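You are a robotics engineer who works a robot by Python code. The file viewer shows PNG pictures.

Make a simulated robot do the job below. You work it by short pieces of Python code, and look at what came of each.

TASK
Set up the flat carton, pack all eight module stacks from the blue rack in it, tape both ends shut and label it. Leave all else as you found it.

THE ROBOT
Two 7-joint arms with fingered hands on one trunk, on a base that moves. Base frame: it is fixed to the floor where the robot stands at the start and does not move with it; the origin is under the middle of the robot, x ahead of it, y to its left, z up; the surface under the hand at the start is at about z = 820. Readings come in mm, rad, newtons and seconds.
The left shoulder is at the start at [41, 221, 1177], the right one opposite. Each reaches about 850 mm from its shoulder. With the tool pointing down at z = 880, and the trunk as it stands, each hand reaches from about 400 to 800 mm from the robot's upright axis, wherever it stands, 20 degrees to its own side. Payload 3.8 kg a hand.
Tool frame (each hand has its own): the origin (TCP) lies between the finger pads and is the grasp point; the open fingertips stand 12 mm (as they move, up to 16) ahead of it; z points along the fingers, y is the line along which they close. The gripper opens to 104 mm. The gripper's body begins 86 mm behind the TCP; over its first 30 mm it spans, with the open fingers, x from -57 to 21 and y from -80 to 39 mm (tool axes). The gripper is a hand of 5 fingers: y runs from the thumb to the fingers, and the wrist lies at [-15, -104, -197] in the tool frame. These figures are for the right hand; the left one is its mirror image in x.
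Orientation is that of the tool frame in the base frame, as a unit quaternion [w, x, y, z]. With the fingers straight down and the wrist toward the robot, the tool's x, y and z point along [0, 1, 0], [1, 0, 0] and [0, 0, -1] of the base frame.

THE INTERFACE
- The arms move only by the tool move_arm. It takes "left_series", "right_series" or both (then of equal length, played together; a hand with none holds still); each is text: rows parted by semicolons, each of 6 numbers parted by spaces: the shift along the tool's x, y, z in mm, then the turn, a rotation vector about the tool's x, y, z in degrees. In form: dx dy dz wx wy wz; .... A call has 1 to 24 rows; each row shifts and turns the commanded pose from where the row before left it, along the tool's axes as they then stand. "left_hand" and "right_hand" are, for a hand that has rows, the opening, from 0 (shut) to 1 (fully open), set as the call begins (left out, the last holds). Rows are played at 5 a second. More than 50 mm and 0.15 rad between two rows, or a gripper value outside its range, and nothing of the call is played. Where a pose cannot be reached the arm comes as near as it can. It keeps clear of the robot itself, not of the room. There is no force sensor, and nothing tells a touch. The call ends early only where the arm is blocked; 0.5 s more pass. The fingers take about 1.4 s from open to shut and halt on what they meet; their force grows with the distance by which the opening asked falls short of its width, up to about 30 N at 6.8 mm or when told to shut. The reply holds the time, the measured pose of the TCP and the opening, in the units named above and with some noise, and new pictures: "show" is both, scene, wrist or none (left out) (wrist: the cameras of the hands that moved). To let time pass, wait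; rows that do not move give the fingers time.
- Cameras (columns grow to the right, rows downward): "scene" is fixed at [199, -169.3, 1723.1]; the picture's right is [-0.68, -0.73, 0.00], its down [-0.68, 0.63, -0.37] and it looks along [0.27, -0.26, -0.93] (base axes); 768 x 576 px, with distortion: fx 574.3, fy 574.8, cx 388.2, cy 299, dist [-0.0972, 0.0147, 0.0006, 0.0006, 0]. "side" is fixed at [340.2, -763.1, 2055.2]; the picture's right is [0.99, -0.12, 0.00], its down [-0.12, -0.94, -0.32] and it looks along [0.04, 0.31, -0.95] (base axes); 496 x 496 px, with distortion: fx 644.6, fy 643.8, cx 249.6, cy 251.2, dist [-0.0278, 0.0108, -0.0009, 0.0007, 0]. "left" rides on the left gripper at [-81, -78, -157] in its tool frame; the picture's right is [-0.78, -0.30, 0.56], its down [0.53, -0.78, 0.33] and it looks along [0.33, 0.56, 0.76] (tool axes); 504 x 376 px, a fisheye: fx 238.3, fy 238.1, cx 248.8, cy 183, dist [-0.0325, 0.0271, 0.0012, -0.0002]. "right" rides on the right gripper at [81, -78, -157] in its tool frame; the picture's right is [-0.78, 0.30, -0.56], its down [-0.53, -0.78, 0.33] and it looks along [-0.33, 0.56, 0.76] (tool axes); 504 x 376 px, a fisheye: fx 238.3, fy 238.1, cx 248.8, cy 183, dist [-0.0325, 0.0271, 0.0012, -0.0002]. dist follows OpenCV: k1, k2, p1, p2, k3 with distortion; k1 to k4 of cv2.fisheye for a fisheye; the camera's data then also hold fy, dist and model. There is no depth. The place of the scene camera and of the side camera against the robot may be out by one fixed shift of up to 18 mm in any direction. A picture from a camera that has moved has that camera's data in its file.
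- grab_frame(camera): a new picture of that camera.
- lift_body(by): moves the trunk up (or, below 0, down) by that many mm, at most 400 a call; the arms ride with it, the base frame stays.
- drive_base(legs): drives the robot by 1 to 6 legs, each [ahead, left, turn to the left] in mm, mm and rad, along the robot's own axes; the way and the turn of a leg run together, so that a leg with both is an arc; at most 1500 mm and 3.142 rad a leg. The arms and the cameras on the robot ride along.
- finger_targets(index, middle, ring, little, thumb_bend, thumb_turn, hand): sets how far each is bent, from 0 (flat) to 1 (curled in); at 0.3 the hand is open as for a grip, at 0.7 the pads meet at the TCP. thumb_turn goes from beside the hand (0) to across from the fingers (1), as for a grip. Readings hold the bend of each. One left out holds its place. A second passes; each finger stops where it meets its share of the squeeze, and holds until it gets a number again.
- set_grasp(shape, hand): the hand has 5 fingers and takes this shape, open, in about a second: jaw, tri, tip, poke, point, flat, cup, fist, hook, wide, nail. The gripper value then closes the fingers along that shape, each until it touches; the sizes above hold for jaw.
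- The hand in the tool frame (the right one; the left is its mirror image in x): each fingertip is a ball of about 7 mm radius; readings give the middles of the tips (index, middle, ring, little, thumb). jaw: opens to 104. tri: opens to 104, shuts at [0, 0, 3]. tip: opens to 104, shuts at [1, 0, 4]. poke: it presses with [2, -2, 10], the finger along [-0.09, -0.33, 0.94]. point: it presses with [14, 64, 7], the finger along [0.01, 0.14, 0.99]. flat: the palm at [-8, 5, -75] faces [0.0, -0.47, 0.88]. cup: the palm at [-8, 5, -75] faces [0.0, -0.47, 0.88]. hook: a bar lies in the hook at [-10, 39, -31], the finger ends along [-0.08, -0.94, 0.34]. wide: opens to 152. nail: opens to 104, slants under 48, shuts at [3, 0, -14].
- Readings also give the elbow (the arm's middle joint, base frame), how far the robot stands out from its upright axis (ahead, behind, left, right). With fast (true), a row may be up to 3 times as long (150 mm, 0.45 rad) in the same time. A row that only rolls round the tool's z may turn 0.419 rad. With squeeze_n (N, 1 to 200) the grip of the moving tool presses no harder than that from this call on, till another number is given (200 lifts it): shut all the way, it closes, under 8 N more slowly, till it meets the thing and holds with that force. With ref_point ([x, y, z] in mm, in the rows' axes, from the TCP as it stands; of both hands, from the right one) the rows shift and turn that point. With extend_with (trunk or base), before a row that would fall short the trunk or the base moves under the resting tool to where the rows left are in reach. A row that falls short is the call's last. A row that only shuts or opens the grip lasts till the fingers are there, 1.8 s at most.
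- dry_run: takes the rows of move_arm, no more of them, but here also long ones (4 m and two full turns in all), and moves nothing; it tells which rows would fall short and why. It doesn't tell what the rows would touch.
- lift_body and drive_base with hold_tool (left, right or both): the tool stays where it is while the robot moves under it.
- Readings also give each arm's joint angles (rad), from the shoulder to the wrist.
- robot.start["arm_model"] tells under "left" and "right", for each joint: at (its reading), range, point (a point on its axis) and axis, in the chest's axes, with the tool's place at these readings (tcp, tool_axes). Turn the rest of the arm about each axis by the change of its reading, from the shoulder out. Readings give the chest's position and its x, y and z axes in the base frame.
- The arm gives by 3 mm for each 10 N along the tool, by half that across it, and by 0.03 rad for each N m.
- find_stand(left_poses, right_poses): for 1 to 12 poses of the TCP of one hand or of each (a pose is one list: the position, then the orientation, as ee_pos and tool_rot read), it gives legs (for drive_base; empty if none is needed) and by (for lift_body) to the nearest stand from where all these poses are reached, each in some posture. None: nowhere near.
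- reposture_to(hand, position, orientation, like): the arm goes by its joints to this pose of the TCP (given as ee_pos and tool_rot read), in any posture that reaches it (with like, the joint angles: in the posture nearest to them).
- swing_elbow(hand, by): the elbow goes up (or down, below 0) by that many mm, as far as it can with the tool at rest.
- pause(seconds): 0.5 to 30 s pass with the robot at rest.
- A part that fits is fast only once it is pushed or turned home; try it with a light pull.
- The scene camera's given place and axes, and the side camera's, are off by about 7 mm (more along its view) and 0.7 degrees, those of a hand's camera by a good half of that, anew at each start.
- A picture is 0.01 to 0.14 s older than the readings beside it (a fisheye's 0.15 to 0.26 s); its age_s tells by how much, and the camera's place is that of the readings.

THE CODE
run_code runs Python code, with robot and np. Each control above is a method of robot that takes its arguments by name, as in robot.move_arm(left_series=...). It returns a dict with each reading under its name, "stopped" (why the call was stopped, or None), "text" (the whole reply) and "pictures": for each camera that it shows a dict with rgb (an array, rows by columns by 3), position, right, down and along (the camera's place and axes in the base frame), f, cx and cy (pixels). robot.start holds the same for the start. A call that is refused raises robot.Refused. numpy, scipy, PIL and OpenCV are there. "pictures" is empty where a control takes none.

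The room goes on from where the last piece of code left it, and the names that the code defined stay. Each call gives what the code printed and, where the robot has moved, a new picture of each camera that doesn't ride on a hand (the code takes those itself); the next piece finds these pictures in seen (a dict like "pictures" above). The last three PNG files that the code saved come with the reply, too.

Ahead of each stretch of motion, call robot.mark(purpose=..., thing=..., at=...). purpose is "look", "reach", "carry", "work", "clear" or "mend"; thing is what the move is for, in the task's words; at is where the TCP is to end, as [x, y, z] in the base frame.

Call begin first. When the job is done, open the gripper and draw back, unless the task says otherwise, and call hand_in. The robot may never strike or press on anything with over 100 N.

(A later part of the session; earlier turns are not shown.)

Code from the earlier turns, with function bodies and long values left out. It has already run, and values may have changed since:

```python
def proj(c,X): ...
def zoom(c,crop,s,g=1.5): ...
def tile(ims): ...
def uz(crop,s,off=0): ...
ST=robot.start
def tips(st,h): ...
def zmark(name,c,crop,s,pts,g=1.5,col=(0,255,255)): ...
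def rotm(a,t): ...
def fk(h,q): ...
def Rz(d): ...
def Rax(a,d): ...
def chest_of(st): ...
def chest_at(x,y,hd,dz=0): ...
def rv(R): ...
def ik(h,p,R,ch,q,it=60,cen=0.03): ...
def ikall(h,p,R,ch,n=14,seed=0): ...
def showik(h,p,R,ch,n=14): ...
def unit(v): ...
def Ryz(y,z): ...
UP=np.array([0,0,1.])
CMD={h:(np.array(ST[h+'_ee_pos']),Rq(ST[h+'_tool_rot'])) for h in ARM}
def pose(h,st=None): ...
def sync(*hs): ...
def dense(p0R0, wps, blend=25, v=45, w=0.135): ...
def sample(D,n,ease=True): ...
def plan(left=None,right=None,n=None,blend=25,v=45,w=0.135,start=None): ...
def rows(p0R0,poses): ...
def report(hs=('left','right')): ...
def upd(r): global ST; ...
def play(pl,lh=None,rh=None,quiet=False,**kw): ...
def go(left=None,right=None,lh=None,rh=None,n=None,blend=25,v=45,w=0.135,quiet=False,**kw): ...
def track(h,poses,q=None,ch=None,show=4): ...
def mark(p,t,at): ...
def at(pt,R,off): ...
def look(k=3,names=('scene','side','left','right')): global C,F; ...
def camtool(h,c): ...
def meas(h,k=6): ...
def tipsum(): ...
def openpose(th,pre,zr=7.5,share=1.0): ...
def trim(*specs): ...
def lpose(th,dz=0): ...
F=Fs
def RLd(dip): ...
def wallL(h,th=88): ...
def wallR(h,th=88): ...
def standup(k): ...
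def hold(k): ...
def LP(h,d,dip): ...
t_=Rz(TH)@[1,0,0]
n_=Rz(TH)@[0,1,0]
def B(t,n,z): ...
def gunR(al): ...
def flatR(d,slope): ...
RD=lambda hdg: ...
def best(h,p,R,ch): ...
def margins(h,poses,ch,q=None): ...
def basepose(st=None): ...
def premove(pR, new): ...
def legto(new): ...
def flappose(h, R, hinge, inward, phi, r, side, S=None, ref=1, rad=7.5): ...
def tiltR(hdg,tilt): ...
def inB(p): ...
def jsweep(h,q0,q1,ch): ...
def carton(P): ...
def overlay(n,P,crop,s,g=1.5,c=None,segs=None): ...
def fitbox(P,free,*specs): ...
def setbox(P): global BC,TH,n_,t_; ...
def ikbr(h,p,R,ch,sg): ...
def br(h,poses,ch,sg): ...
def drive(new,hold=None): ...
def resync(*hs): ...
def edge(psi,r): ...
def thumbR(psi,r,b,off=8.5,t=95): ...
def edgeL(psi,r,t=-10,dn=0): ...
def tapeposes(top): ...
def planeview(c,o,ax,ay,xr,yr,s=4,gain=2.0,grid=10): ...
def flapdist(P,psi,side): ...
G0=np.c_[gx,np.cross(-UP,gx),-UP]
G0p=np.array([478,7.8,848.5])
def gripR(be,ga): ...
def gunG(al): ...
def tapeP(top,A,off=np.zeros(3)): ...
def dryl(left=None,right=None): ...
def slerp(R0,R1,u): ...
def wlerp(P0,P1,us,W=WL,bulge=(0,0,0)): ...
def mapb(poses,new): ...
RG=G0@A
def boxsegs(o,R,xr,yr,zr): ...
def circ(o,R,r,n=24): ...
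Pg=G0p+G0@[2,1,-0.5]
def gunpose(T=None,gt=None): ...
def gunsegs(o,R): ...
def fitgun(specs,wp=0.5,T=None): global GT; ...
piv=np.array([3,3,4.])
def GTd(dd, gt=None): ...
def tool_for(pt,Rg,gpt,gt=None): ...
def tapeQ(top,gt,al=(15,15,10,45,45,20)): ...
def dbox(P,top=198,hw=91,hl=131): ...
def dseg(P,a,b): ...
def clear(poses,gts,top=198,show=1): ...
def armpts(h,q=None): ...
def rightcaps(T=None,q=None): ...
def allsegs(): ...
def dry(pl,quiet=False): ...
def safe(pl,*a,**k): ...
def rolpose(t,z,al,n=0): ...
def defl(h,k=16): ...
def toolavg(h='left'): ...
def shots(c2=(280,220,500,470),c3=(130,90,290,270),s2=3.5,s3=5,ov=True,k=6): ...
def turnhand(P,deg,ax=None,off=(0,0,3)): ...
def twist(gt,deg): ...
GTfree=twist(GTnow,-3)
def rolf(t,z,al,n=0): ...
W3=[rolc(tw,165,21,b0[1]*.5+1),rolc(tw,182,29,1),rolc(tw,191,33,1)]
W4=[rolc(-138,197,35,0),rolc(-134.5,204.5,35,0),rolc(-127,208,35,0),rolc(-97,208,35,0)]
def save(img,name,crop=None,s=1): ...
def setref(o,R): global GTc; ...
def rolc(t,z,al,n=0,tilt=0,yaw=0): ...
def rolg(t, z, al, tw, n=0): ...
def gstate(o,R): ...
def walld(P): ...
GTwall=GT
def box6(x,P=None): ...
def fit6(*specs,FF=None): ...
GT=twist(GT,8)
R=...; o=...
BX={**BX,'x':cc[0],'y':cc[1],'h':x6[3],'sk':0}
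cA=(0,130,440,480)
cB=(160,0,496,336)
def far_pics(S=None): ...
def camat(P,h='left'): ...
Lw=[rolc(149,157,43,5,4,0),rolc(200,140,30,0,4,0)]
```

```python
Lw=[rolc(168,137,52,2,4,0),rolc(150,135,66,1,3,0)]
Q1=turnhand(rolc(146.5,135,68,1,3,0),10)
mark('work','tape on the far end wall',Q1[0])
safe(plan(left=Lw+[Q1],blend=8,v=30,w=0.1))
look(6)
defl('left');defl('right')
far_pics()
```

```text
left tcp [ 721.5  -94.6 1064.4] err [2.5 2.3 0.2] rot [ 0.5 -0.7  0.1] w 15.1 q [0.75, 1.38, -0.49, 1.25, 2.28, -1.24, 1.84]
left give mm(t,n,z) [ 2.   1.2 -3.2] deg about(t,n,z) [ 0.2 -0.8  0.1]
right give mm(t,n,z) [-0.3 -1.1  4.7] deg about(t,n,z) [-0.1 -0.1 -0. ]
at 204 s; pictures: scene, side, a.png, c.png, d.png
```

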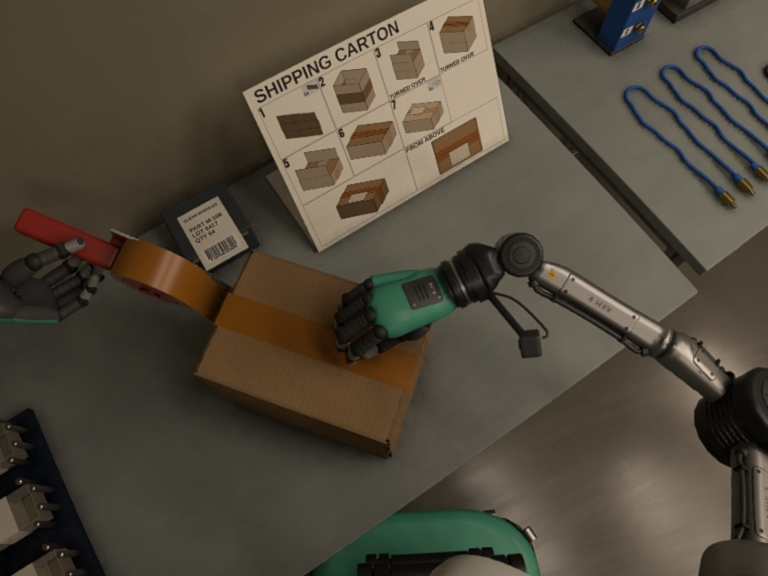

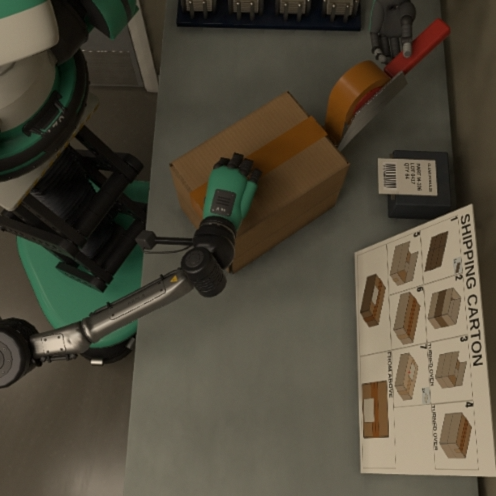

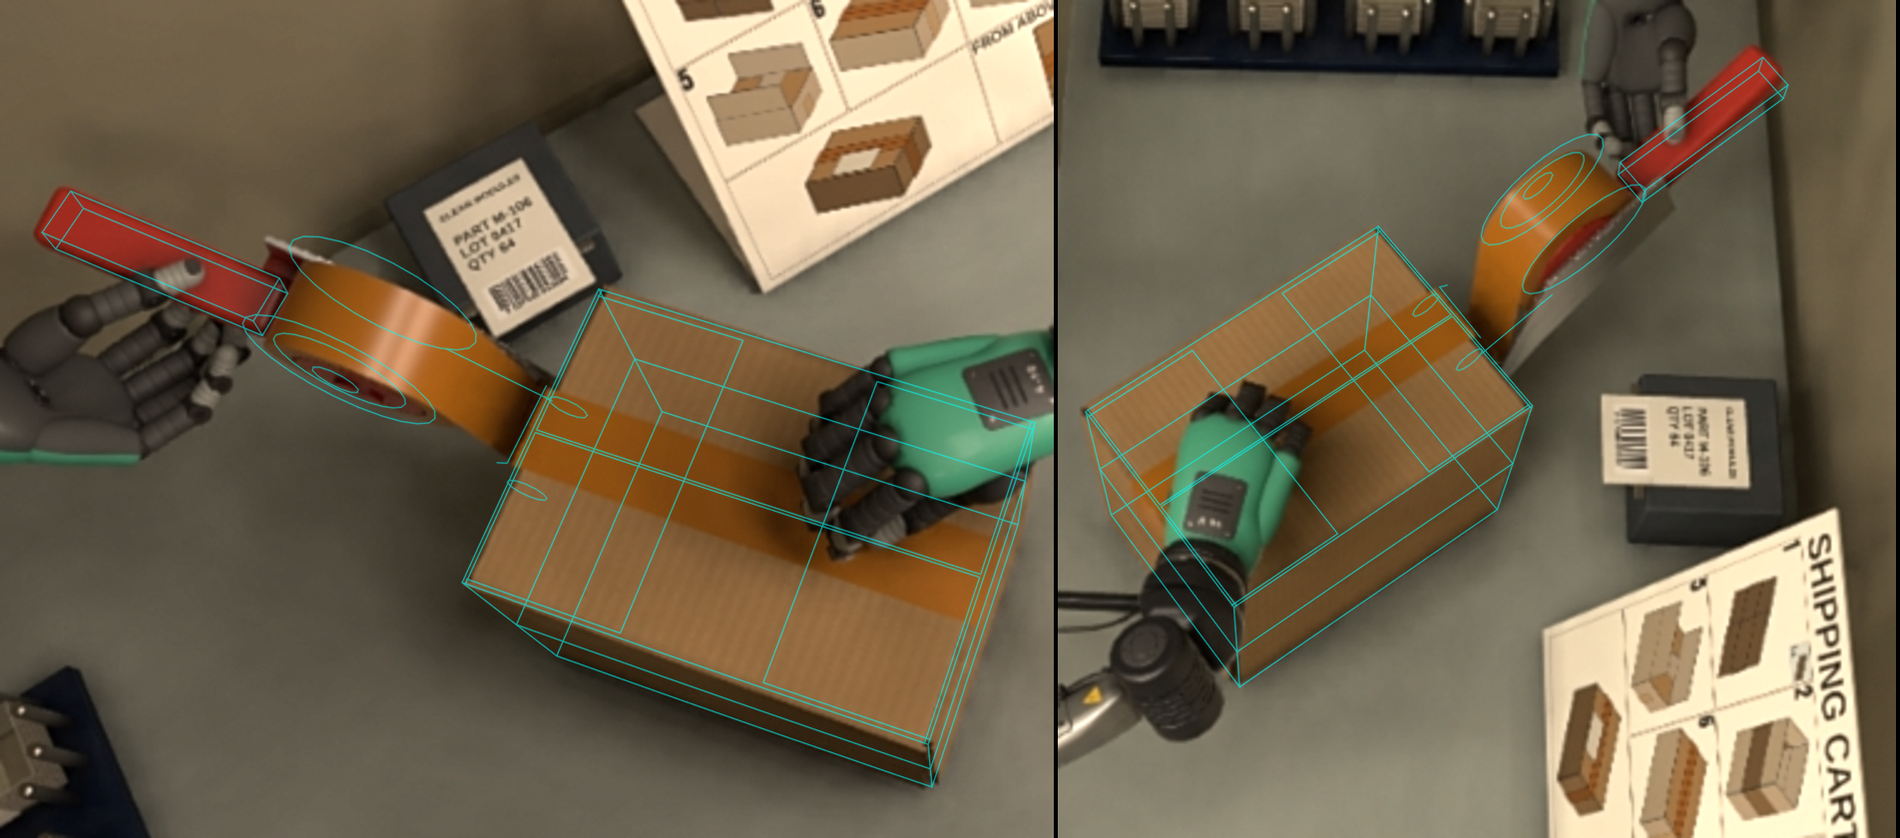

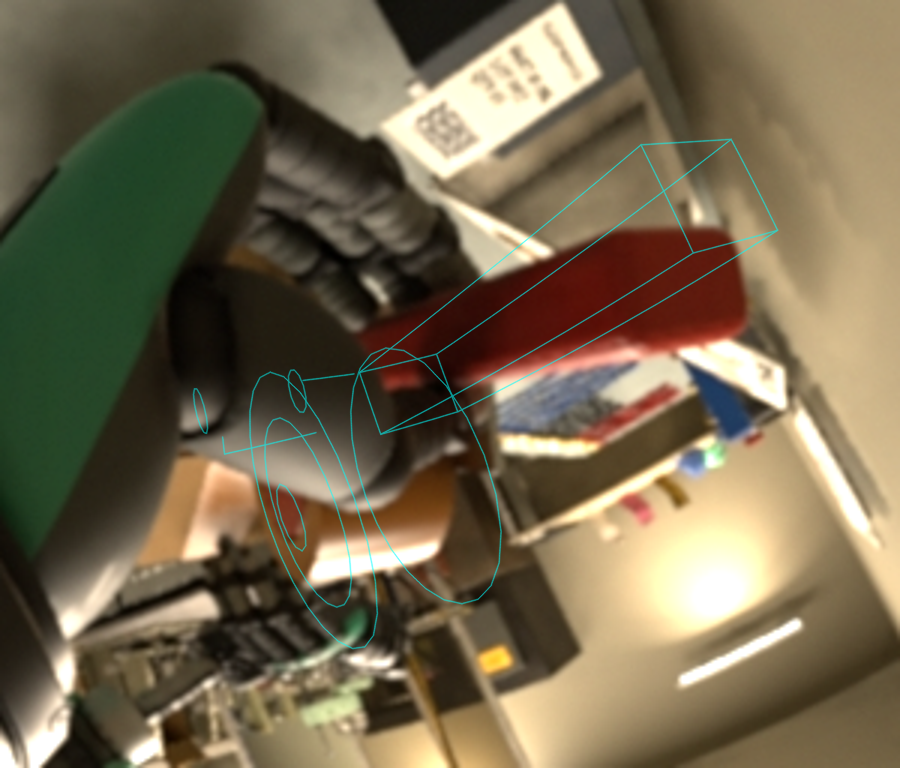

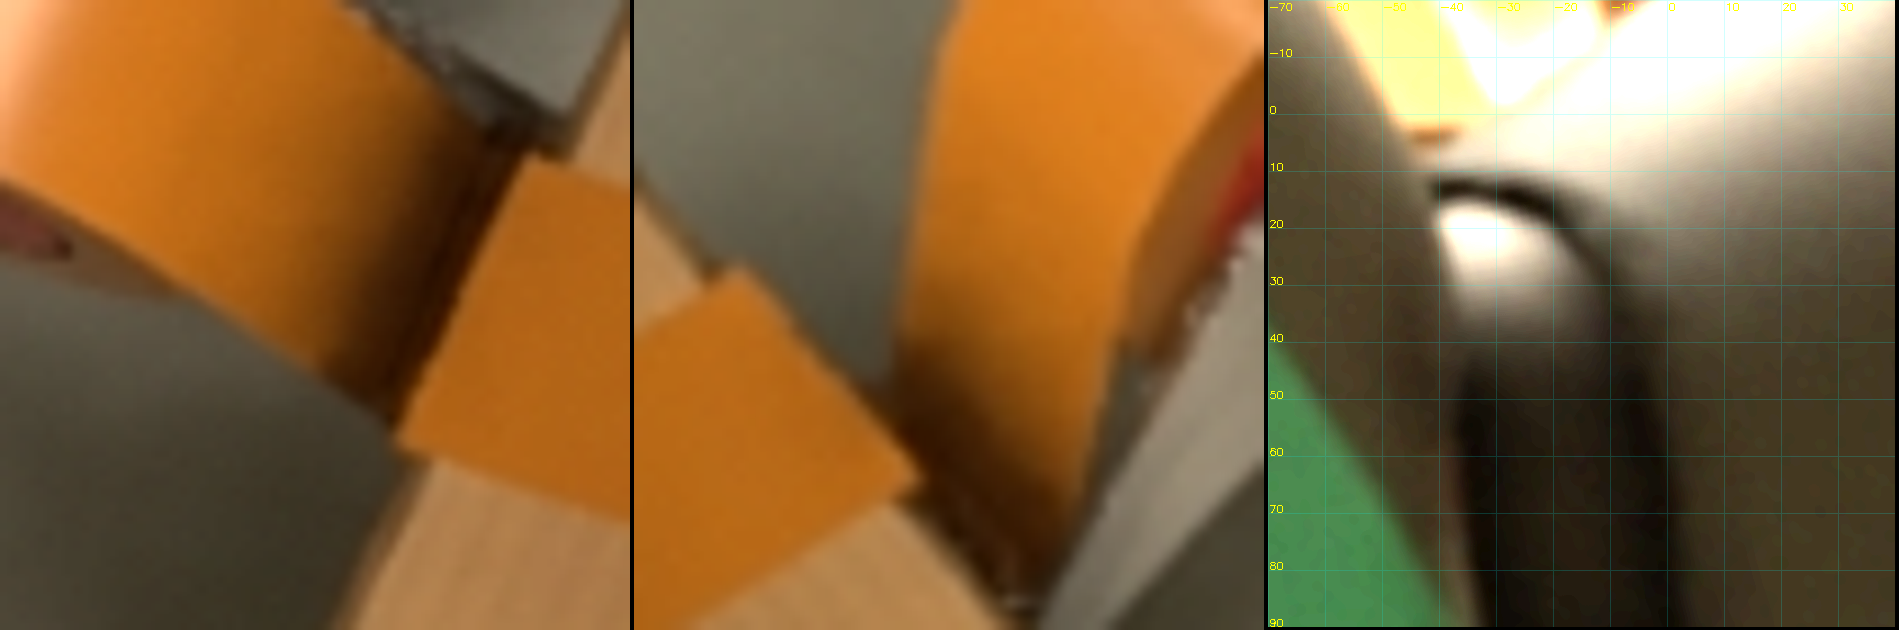

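```python
Q2=turnhand(rolc(145.5,135,75,5,3,0),14)
safe(plan(left=[Q2],v=20,w=0.07))
look(6)
defl('left');defl('right')
far_pics(gunsegs(*gunpose(toolavg(),GTwall)))
print(ST['left_bend'])
```

```text
left tcp [ 726.6  -83.2 1040.8] err [ 0.4  4.  -1.3] rot [ 0.6 -0.9  0.2] w 15.6 q [0.75, 1.29, -0.49, 1.08, 2.35, -1.35, 1.84]
left give mm(t,n,z) [ 4.   2.4 -2.8] deg about(t,n,z) [-0.  -1.1  0.1]
right give mm(t,n,z) [-0.7 -1.1  4.7] deg about(t,n,z) [-0.1  0.  -0. ]
[0.66, 0.62, 0.6, 0.68, 0.62, 1.0]
at 206 s; pictures: scene, side, a.png, c.png, d.png
```

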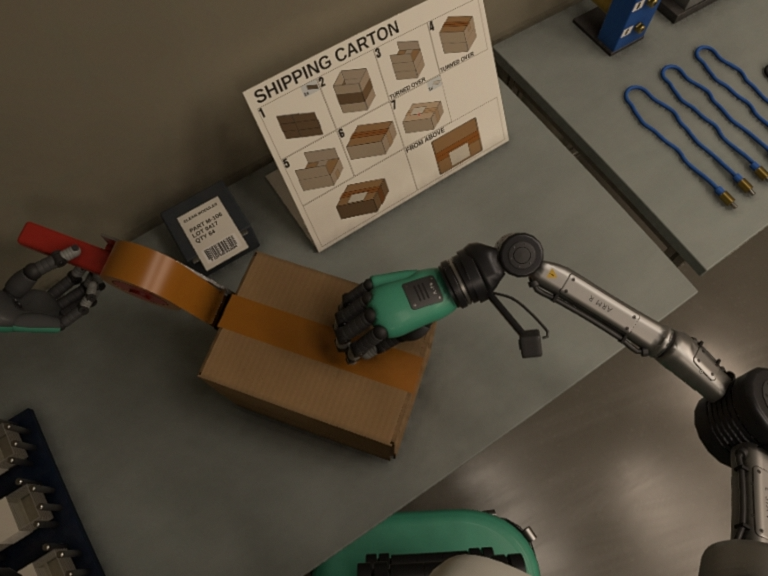

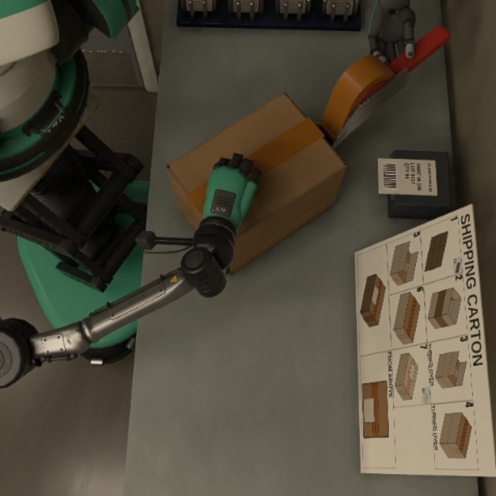

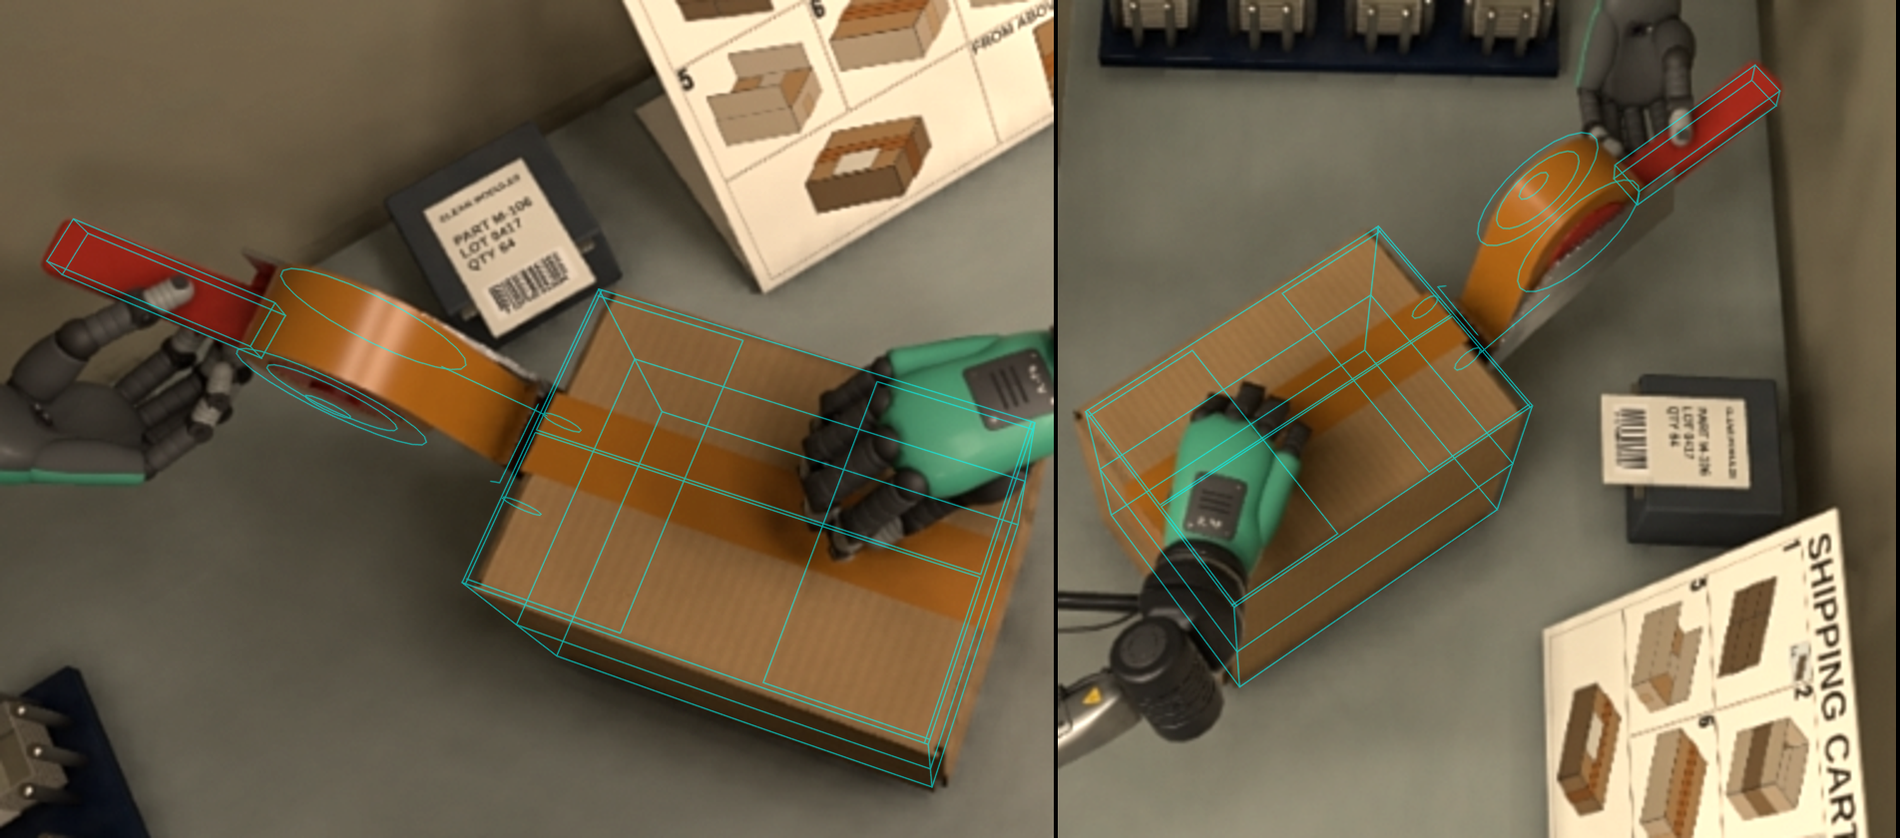

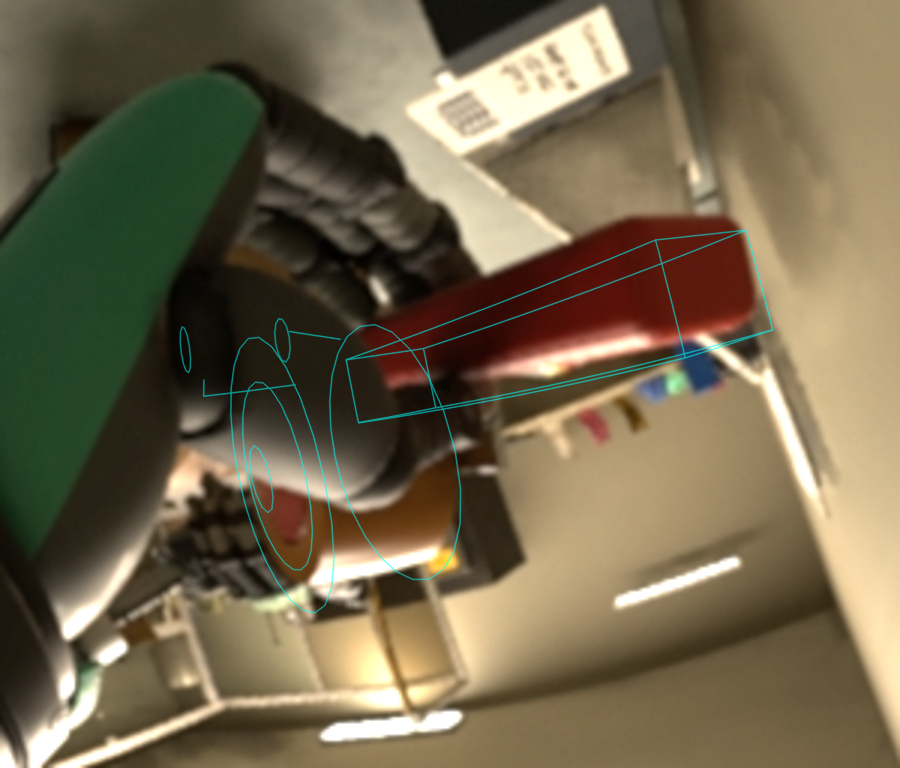

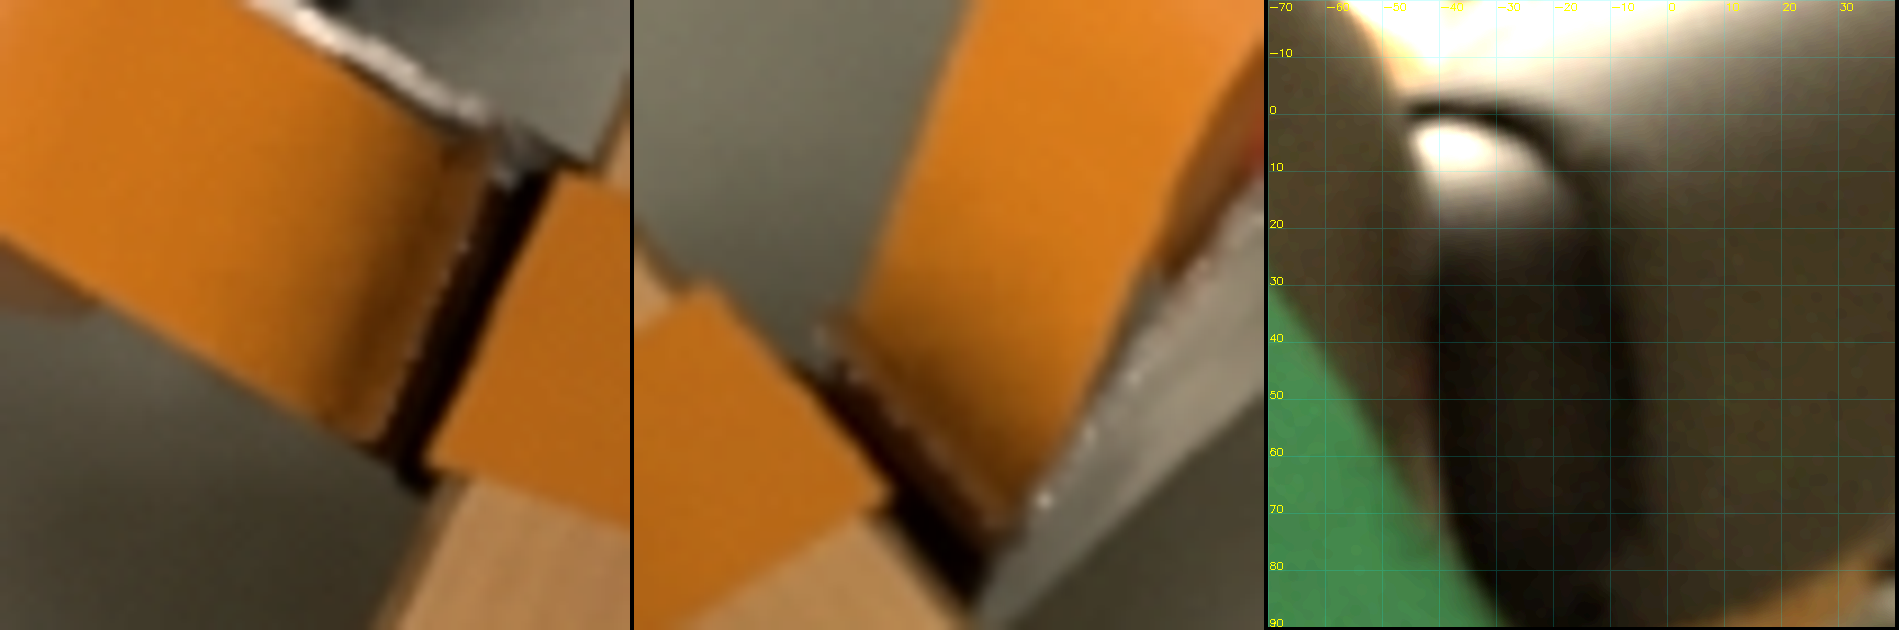

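```python
BX={**BX,'x':BX['x']-5*t_[0],'y':BX['y']-5*t_[1]};setbox(BX)
Lw=[turnhand(rolc(148,130,62,6,3,0),10),turnhand(rolc(147,108,47,6,3,0),6)]
mark('work','cut the tape',Lw[-1][0])
safe(plan(left=Lw,blend=10,v=30,w=0.1))
look(6)
defl('left');defl('right')
far_pics(gunsegs(*gunpose(toolavg(),twist(GT,-6))))
```

```text
left tcp [ 668.2 -119.9 1094.1] err [-1.2  1.4  1.5] rot [ 0.5 -0.2 -0.1] w 16.1 q [0.61, 1.73, -0.5, 1.72, 2.21, -0.84, 1.85]
left give mm(t,n,z) [-0.5  1.3 -0.9] deg about(t,n,z) [ 0.2 -0.4  0.1]
right give mm(t,n,z) [-1.5 -0.6  3.9] deg about(t,n,z) [-0.1 -0.1  0. ]
at 208 s; pictures: scene, side, a.png, c.png, d.png
```

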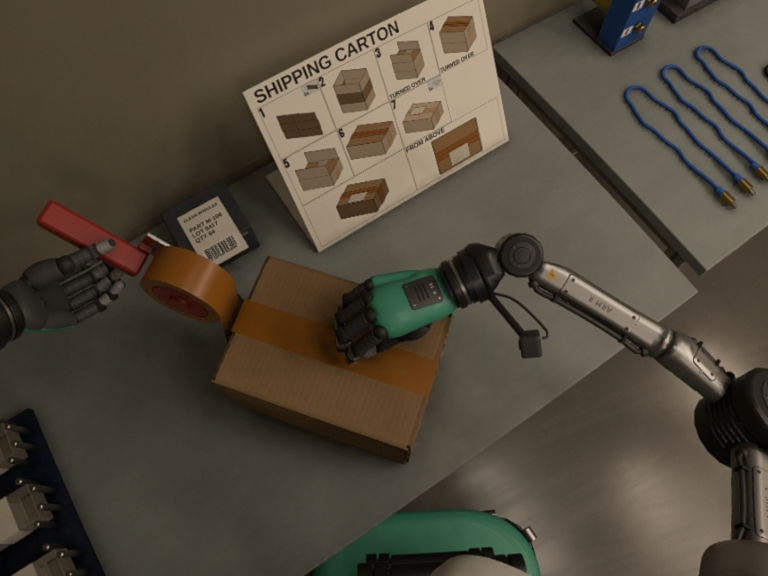

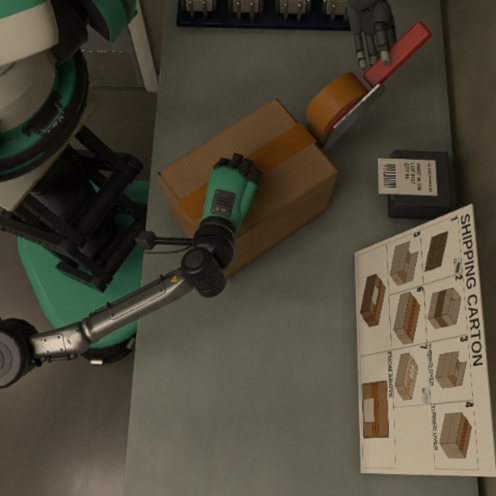

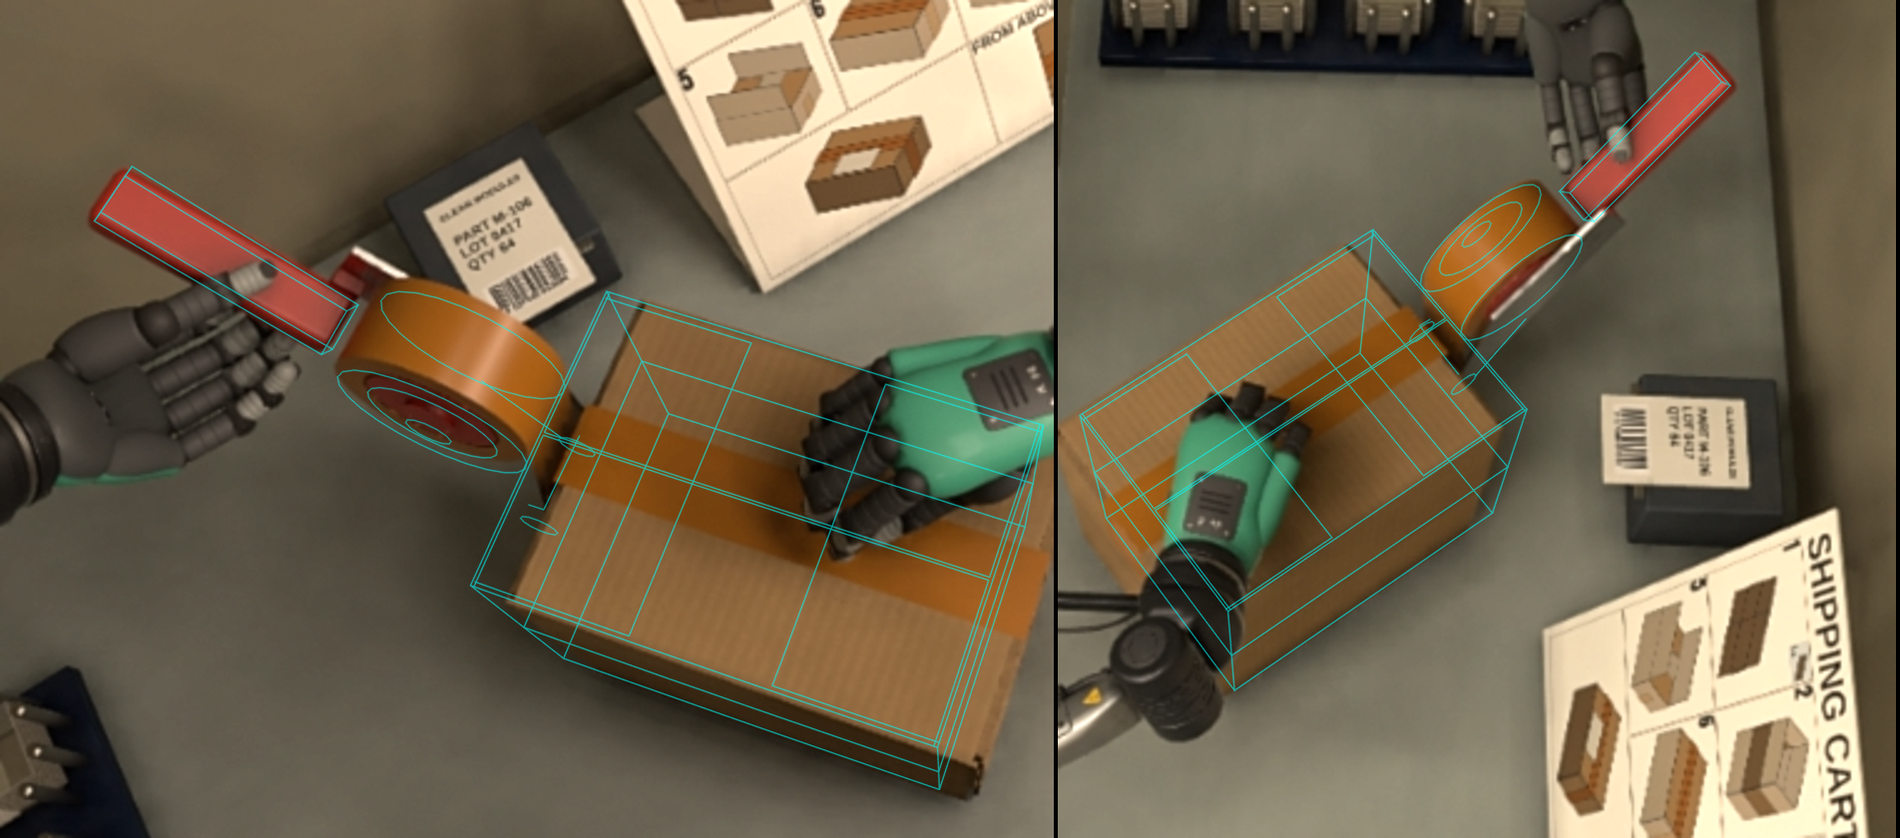

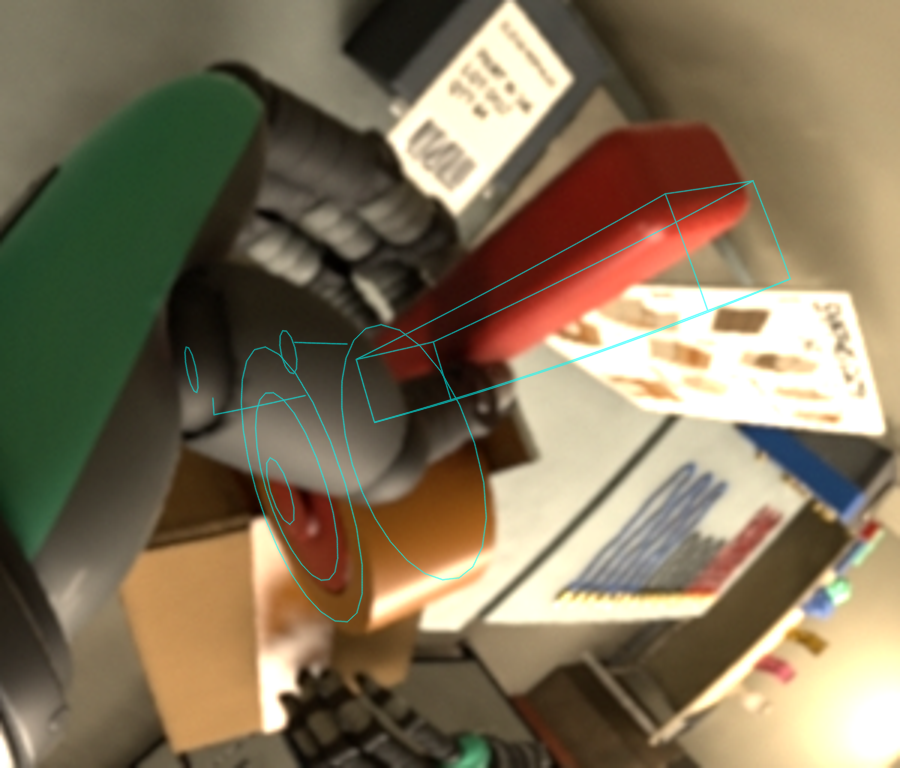

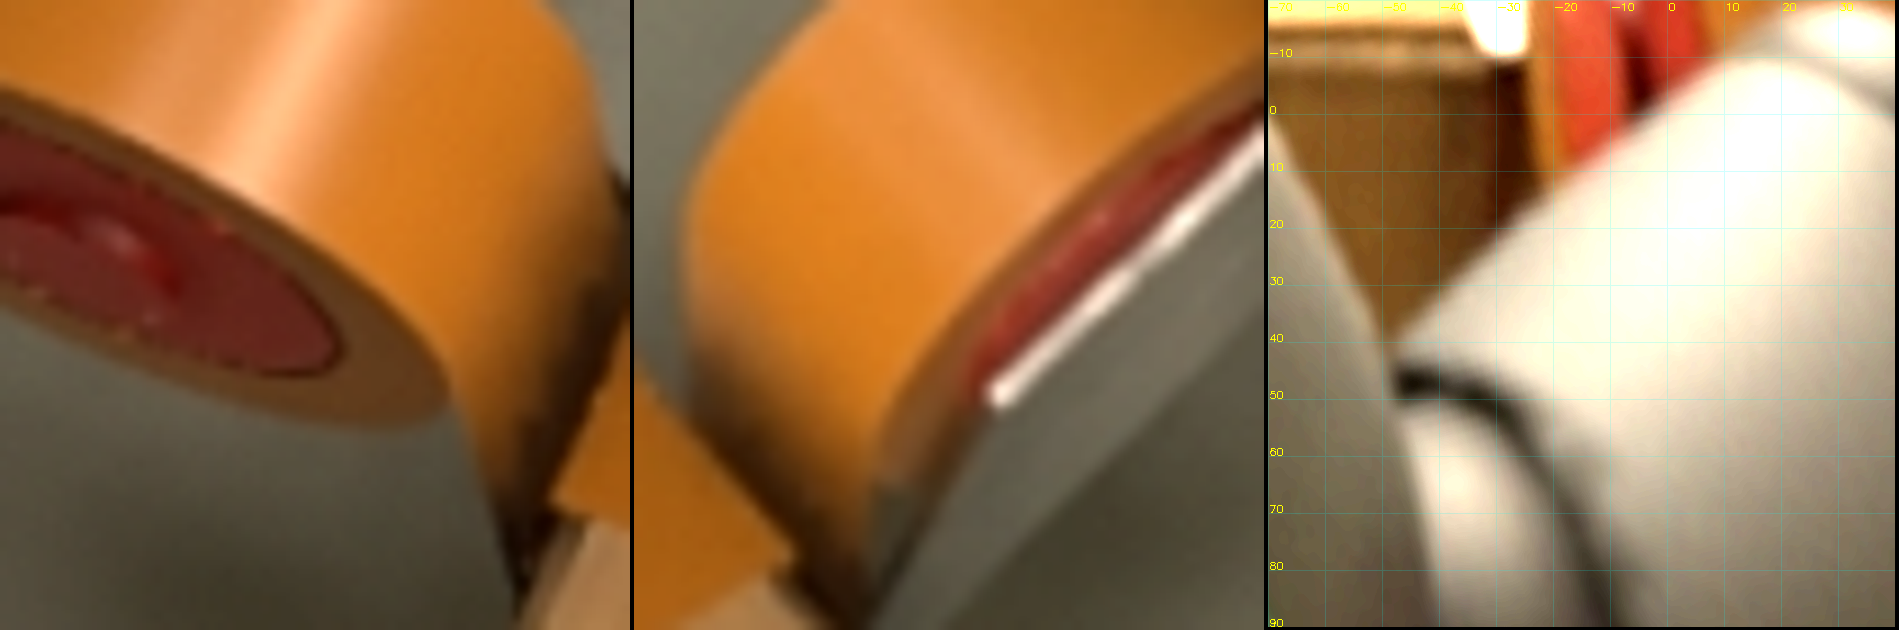

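```python
Lw=[rolc(160,118,40,8,3,0),rolc(188,125,30,12,3,0)]
mark('clear','tape gun off the carton',Lw[-1][0])
safe(plan(left=Lw,blend=10,v=30,w=0.1))
go(left=[CMD['left']],quiet=True)
look(8)
c3=(180,235,460,475);cS=(150,80,360,290)
save(tile([zoom(C['scene'],c3,3.4,1.7),zoom(C['side'],cS,3.9,1.7)]),'c.png')
save(tile([zoom(C['scene'],(170,275,260,365),8,2),zoom(C['side'],(295,95,365,165),10.3,2)]),'d.png')
save(tile([planeview(F['left'],B(112,0,194),-n_,-UP,(-110,40),(-20,110),6,4.0),zoom(C['left'],(120,240,260,376),5.75,3)]),'e.png')
```

```text
left tcp [ 657.6 -122.5 1139.1] err [1.4 0.9 0.4] rot [ 0.1  0.3 -0. ] w 15.4 q [0.61, 1.88, -0.42, 1.91, 1.9, -0.74, 1.97]
at 209 s; pictures: scene, side, c.png, d.png, e.png
```

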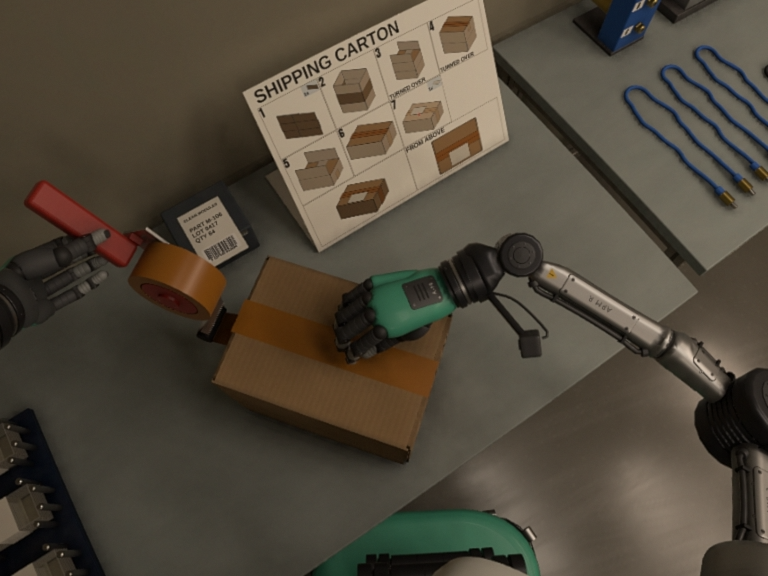

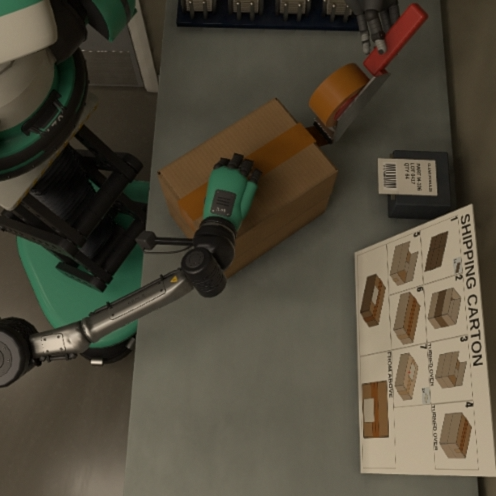

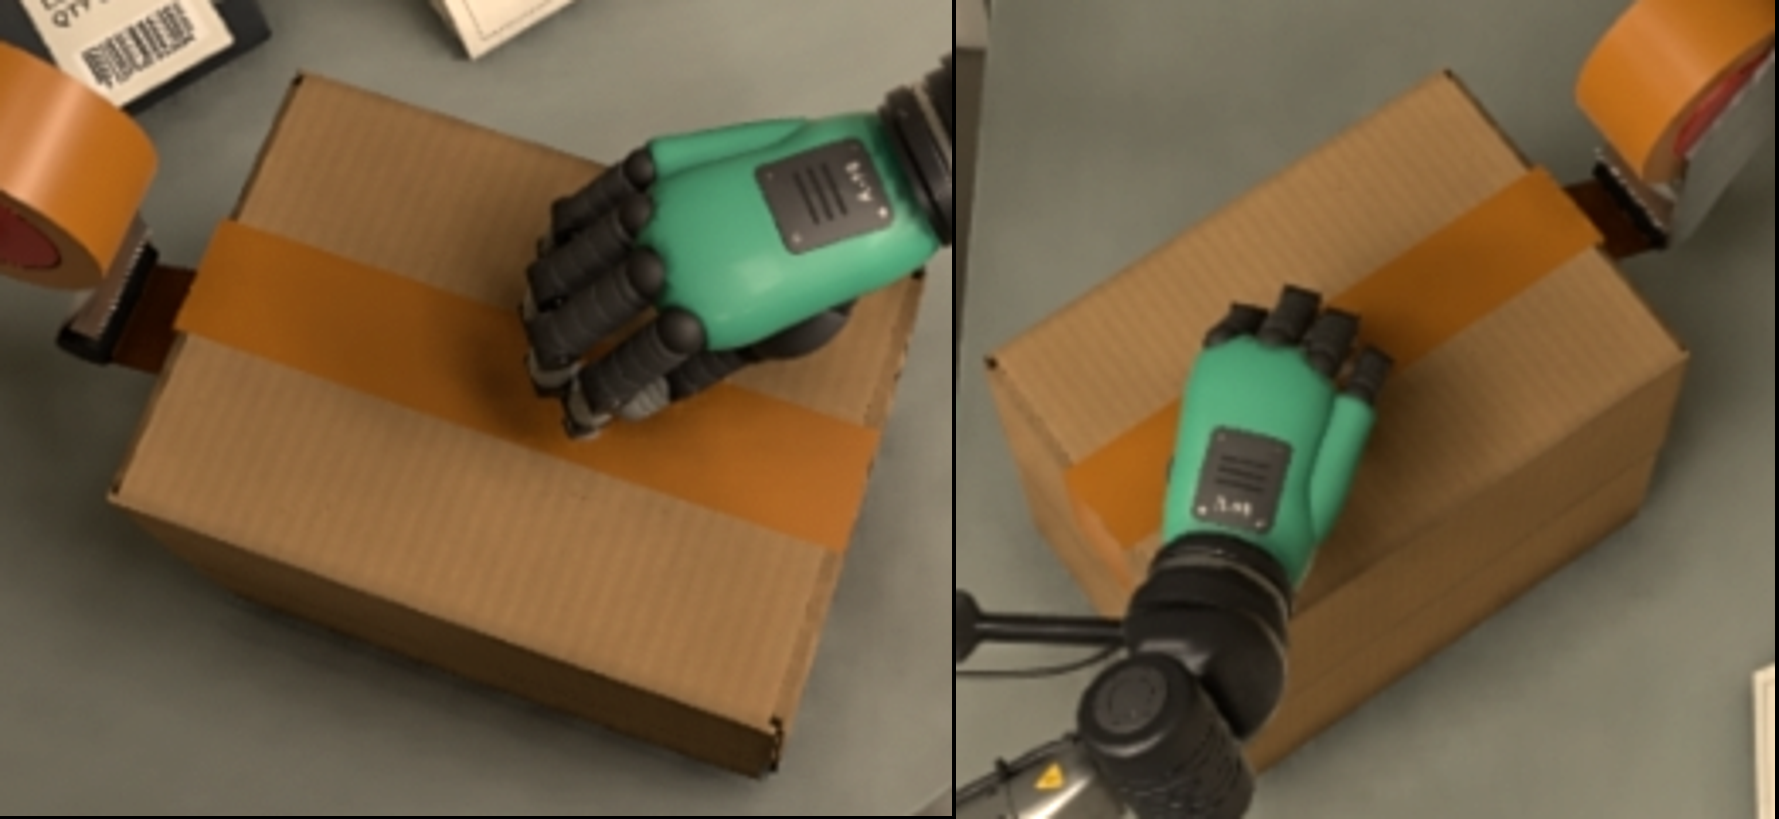

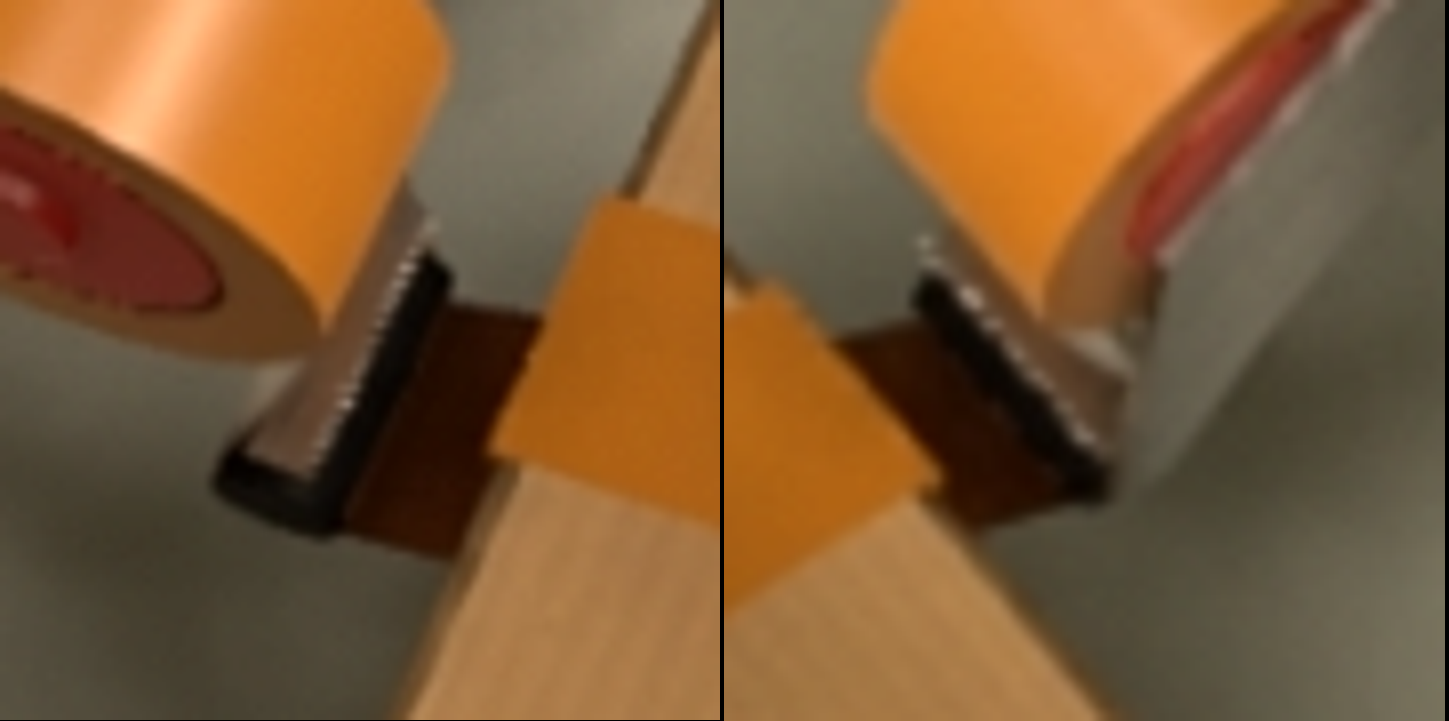

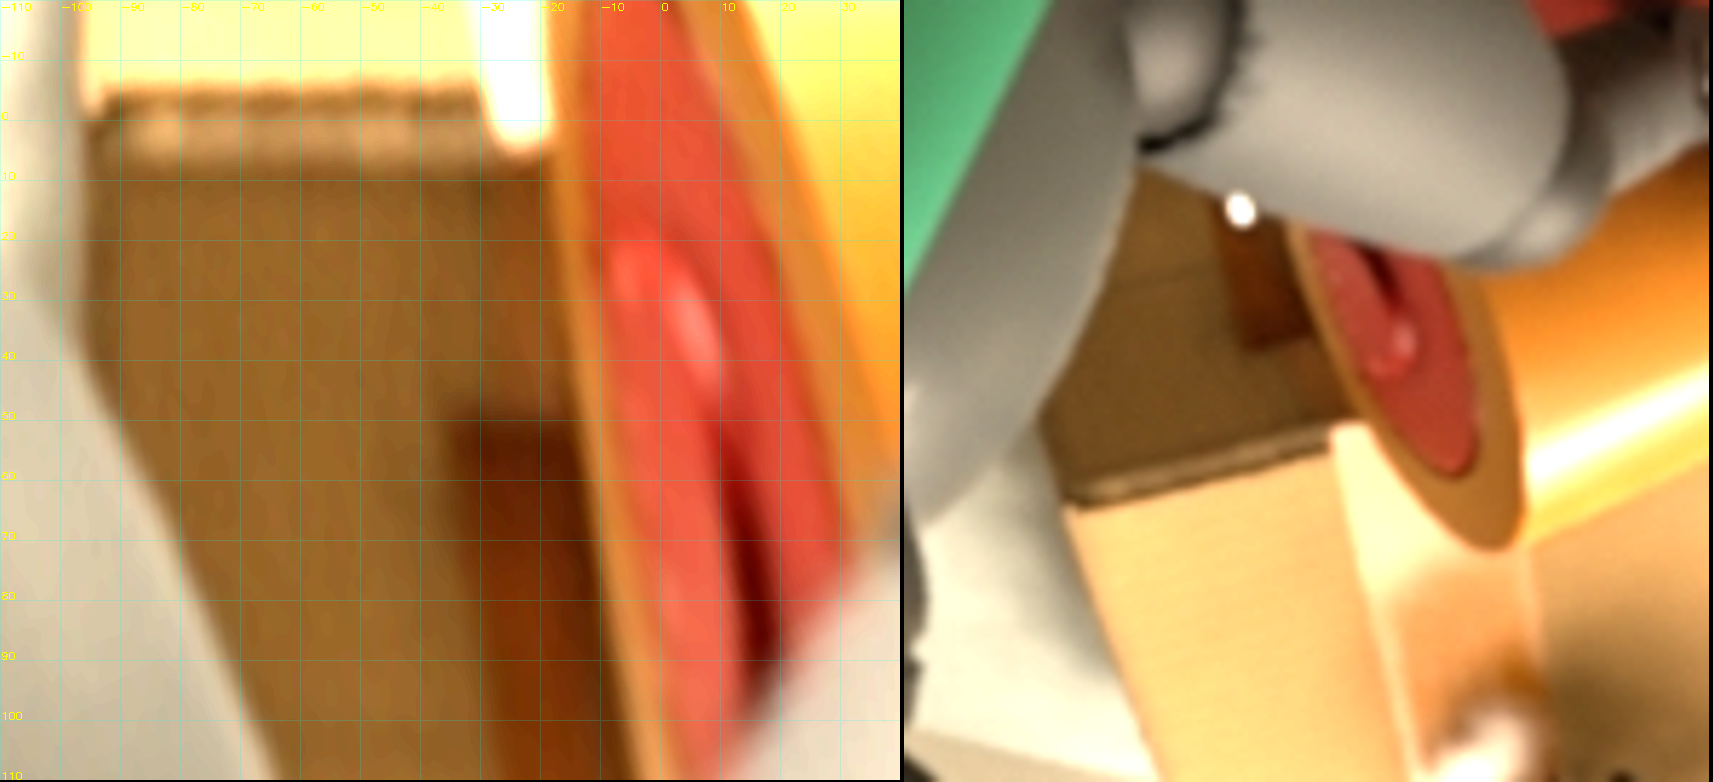

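```python
BX=fitbox(BX,['x','y','h'],('scene',uz(c3,3.4),{'wfr':(297,71),'wfl':(107,497),'wnl':(778,726)}),
 ('side',uz(cS,3.9,956),{'wfl':(1448,68),'wfr':(1690,352),'wnl':(985,361)}));setbox(BX)
sc=uz((170,275,260,365),8);sd=uz((295,95,365,165),10.3,724)
o,R=fitgun([('scene',sc,{'bl':(312,470),'blb':(432,228),'rol':(280,495),'knob':(25,215)}),('scene',lambda x,y:(x,y),{'tail':(34,191)}),
 ('side',sd,{'bl':(925,242),'blb':(1098,452),'rolb':(1105,470)}),('side',lambda x,y:(x,y),{'tail':(420,10)})],0.2,T=toolavg())
gstate(o,R);print('tool in gun',np.degrees(rv(GT[1].T@GTfree[1])),ST['left_bend']);setref(o,R)
Lw=[rolc(243,120,22,12,3,0)]
print(dry(plan(left=Lw+[rolc(262,103,0,12,3,0),rolc(298,100,-20,12,3,0),rolc(315,100,-35,12,3,0)])))
mark('work','cut the tape',Lw[-1][0])
safe(plan(left=Lw,v=22,w=0.1))
look(4)
save(tile([zoom(C['scene'],(120,240,270,390),5,2),zoom(C['side'],(290,70,400,180),6.8,2)]),'d.png')
defl('left')
```

```text
{'x': 408.0, 'y': -254.5, 'h': 28.4, 'sk': 0.0, 'zb': 92.1, 'n': 90.0, 'f': 90.0, 'l': 90.0, 'r': 90.0, 'W': 183.7, 'L': 262.8}
resid mm {'wfr@0': 1.3, 'wfl@1': 0.5, 'wnl@2': 0.2, 'wfl@3': 0.4, 'wfr@4': 0.7, 'wnl@5': 1.1}
shift [-2.8 -0.   1.9] rot(gun axes) [-1.5 -0.5 -5.5] resid [2.  2.4 3.  3.4 1.5 2.7 2.3 4.1 0.6]
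tips in gun [[3.8, 20.5, 5.8], [17.3, 20.6, -2.9], [28.3, 22.0, -15.9], [37.1, 19.9, -32.2], [3.3, -10.5, -1.9]]
rol [187.6   5.6 134.2] ends [187.1  32.  135.8] [188.1 -21.4 132.6] alpha 36.5 gx [np.float64(-0.59), np.float64(0.04), np.float64(-0.8)] gz [np.float64(0.02), np.float64(-1.0), np.float64(-0.06)] pinch [281.  -6. 326.]
tool in gun [  7.1  16.2 -11.4] [0.63, 0.64, 0.65, 0.68, 0.63, 1.0]
dry n=11: left hand would fall short: row 9, 10, 11 (row 9: joint 4 at its end (1 is at the shoulder); short by 12.0 mm and 0.07 rad; the last pose is in reach with the trunk moved by 50.0 mm; with extend_with the robot looks for a place from which the rows are in reach)
False
left tcp [ 659.2 -113.6 1143.2] err [-0.3  2.1  1.4] rot [ 0.1  0.2 -0.2] w 15.4 q [0.62, 1.98, -0.46, 2.0, 1.72, -0.61, 1.97]
left give mm(t,n,z) [ 1.2  2.1 -1.4] deg about(t,n,z) [ 0.2 -0.  -0.2]
at 211 s; pictures: scene, side, d.png
```

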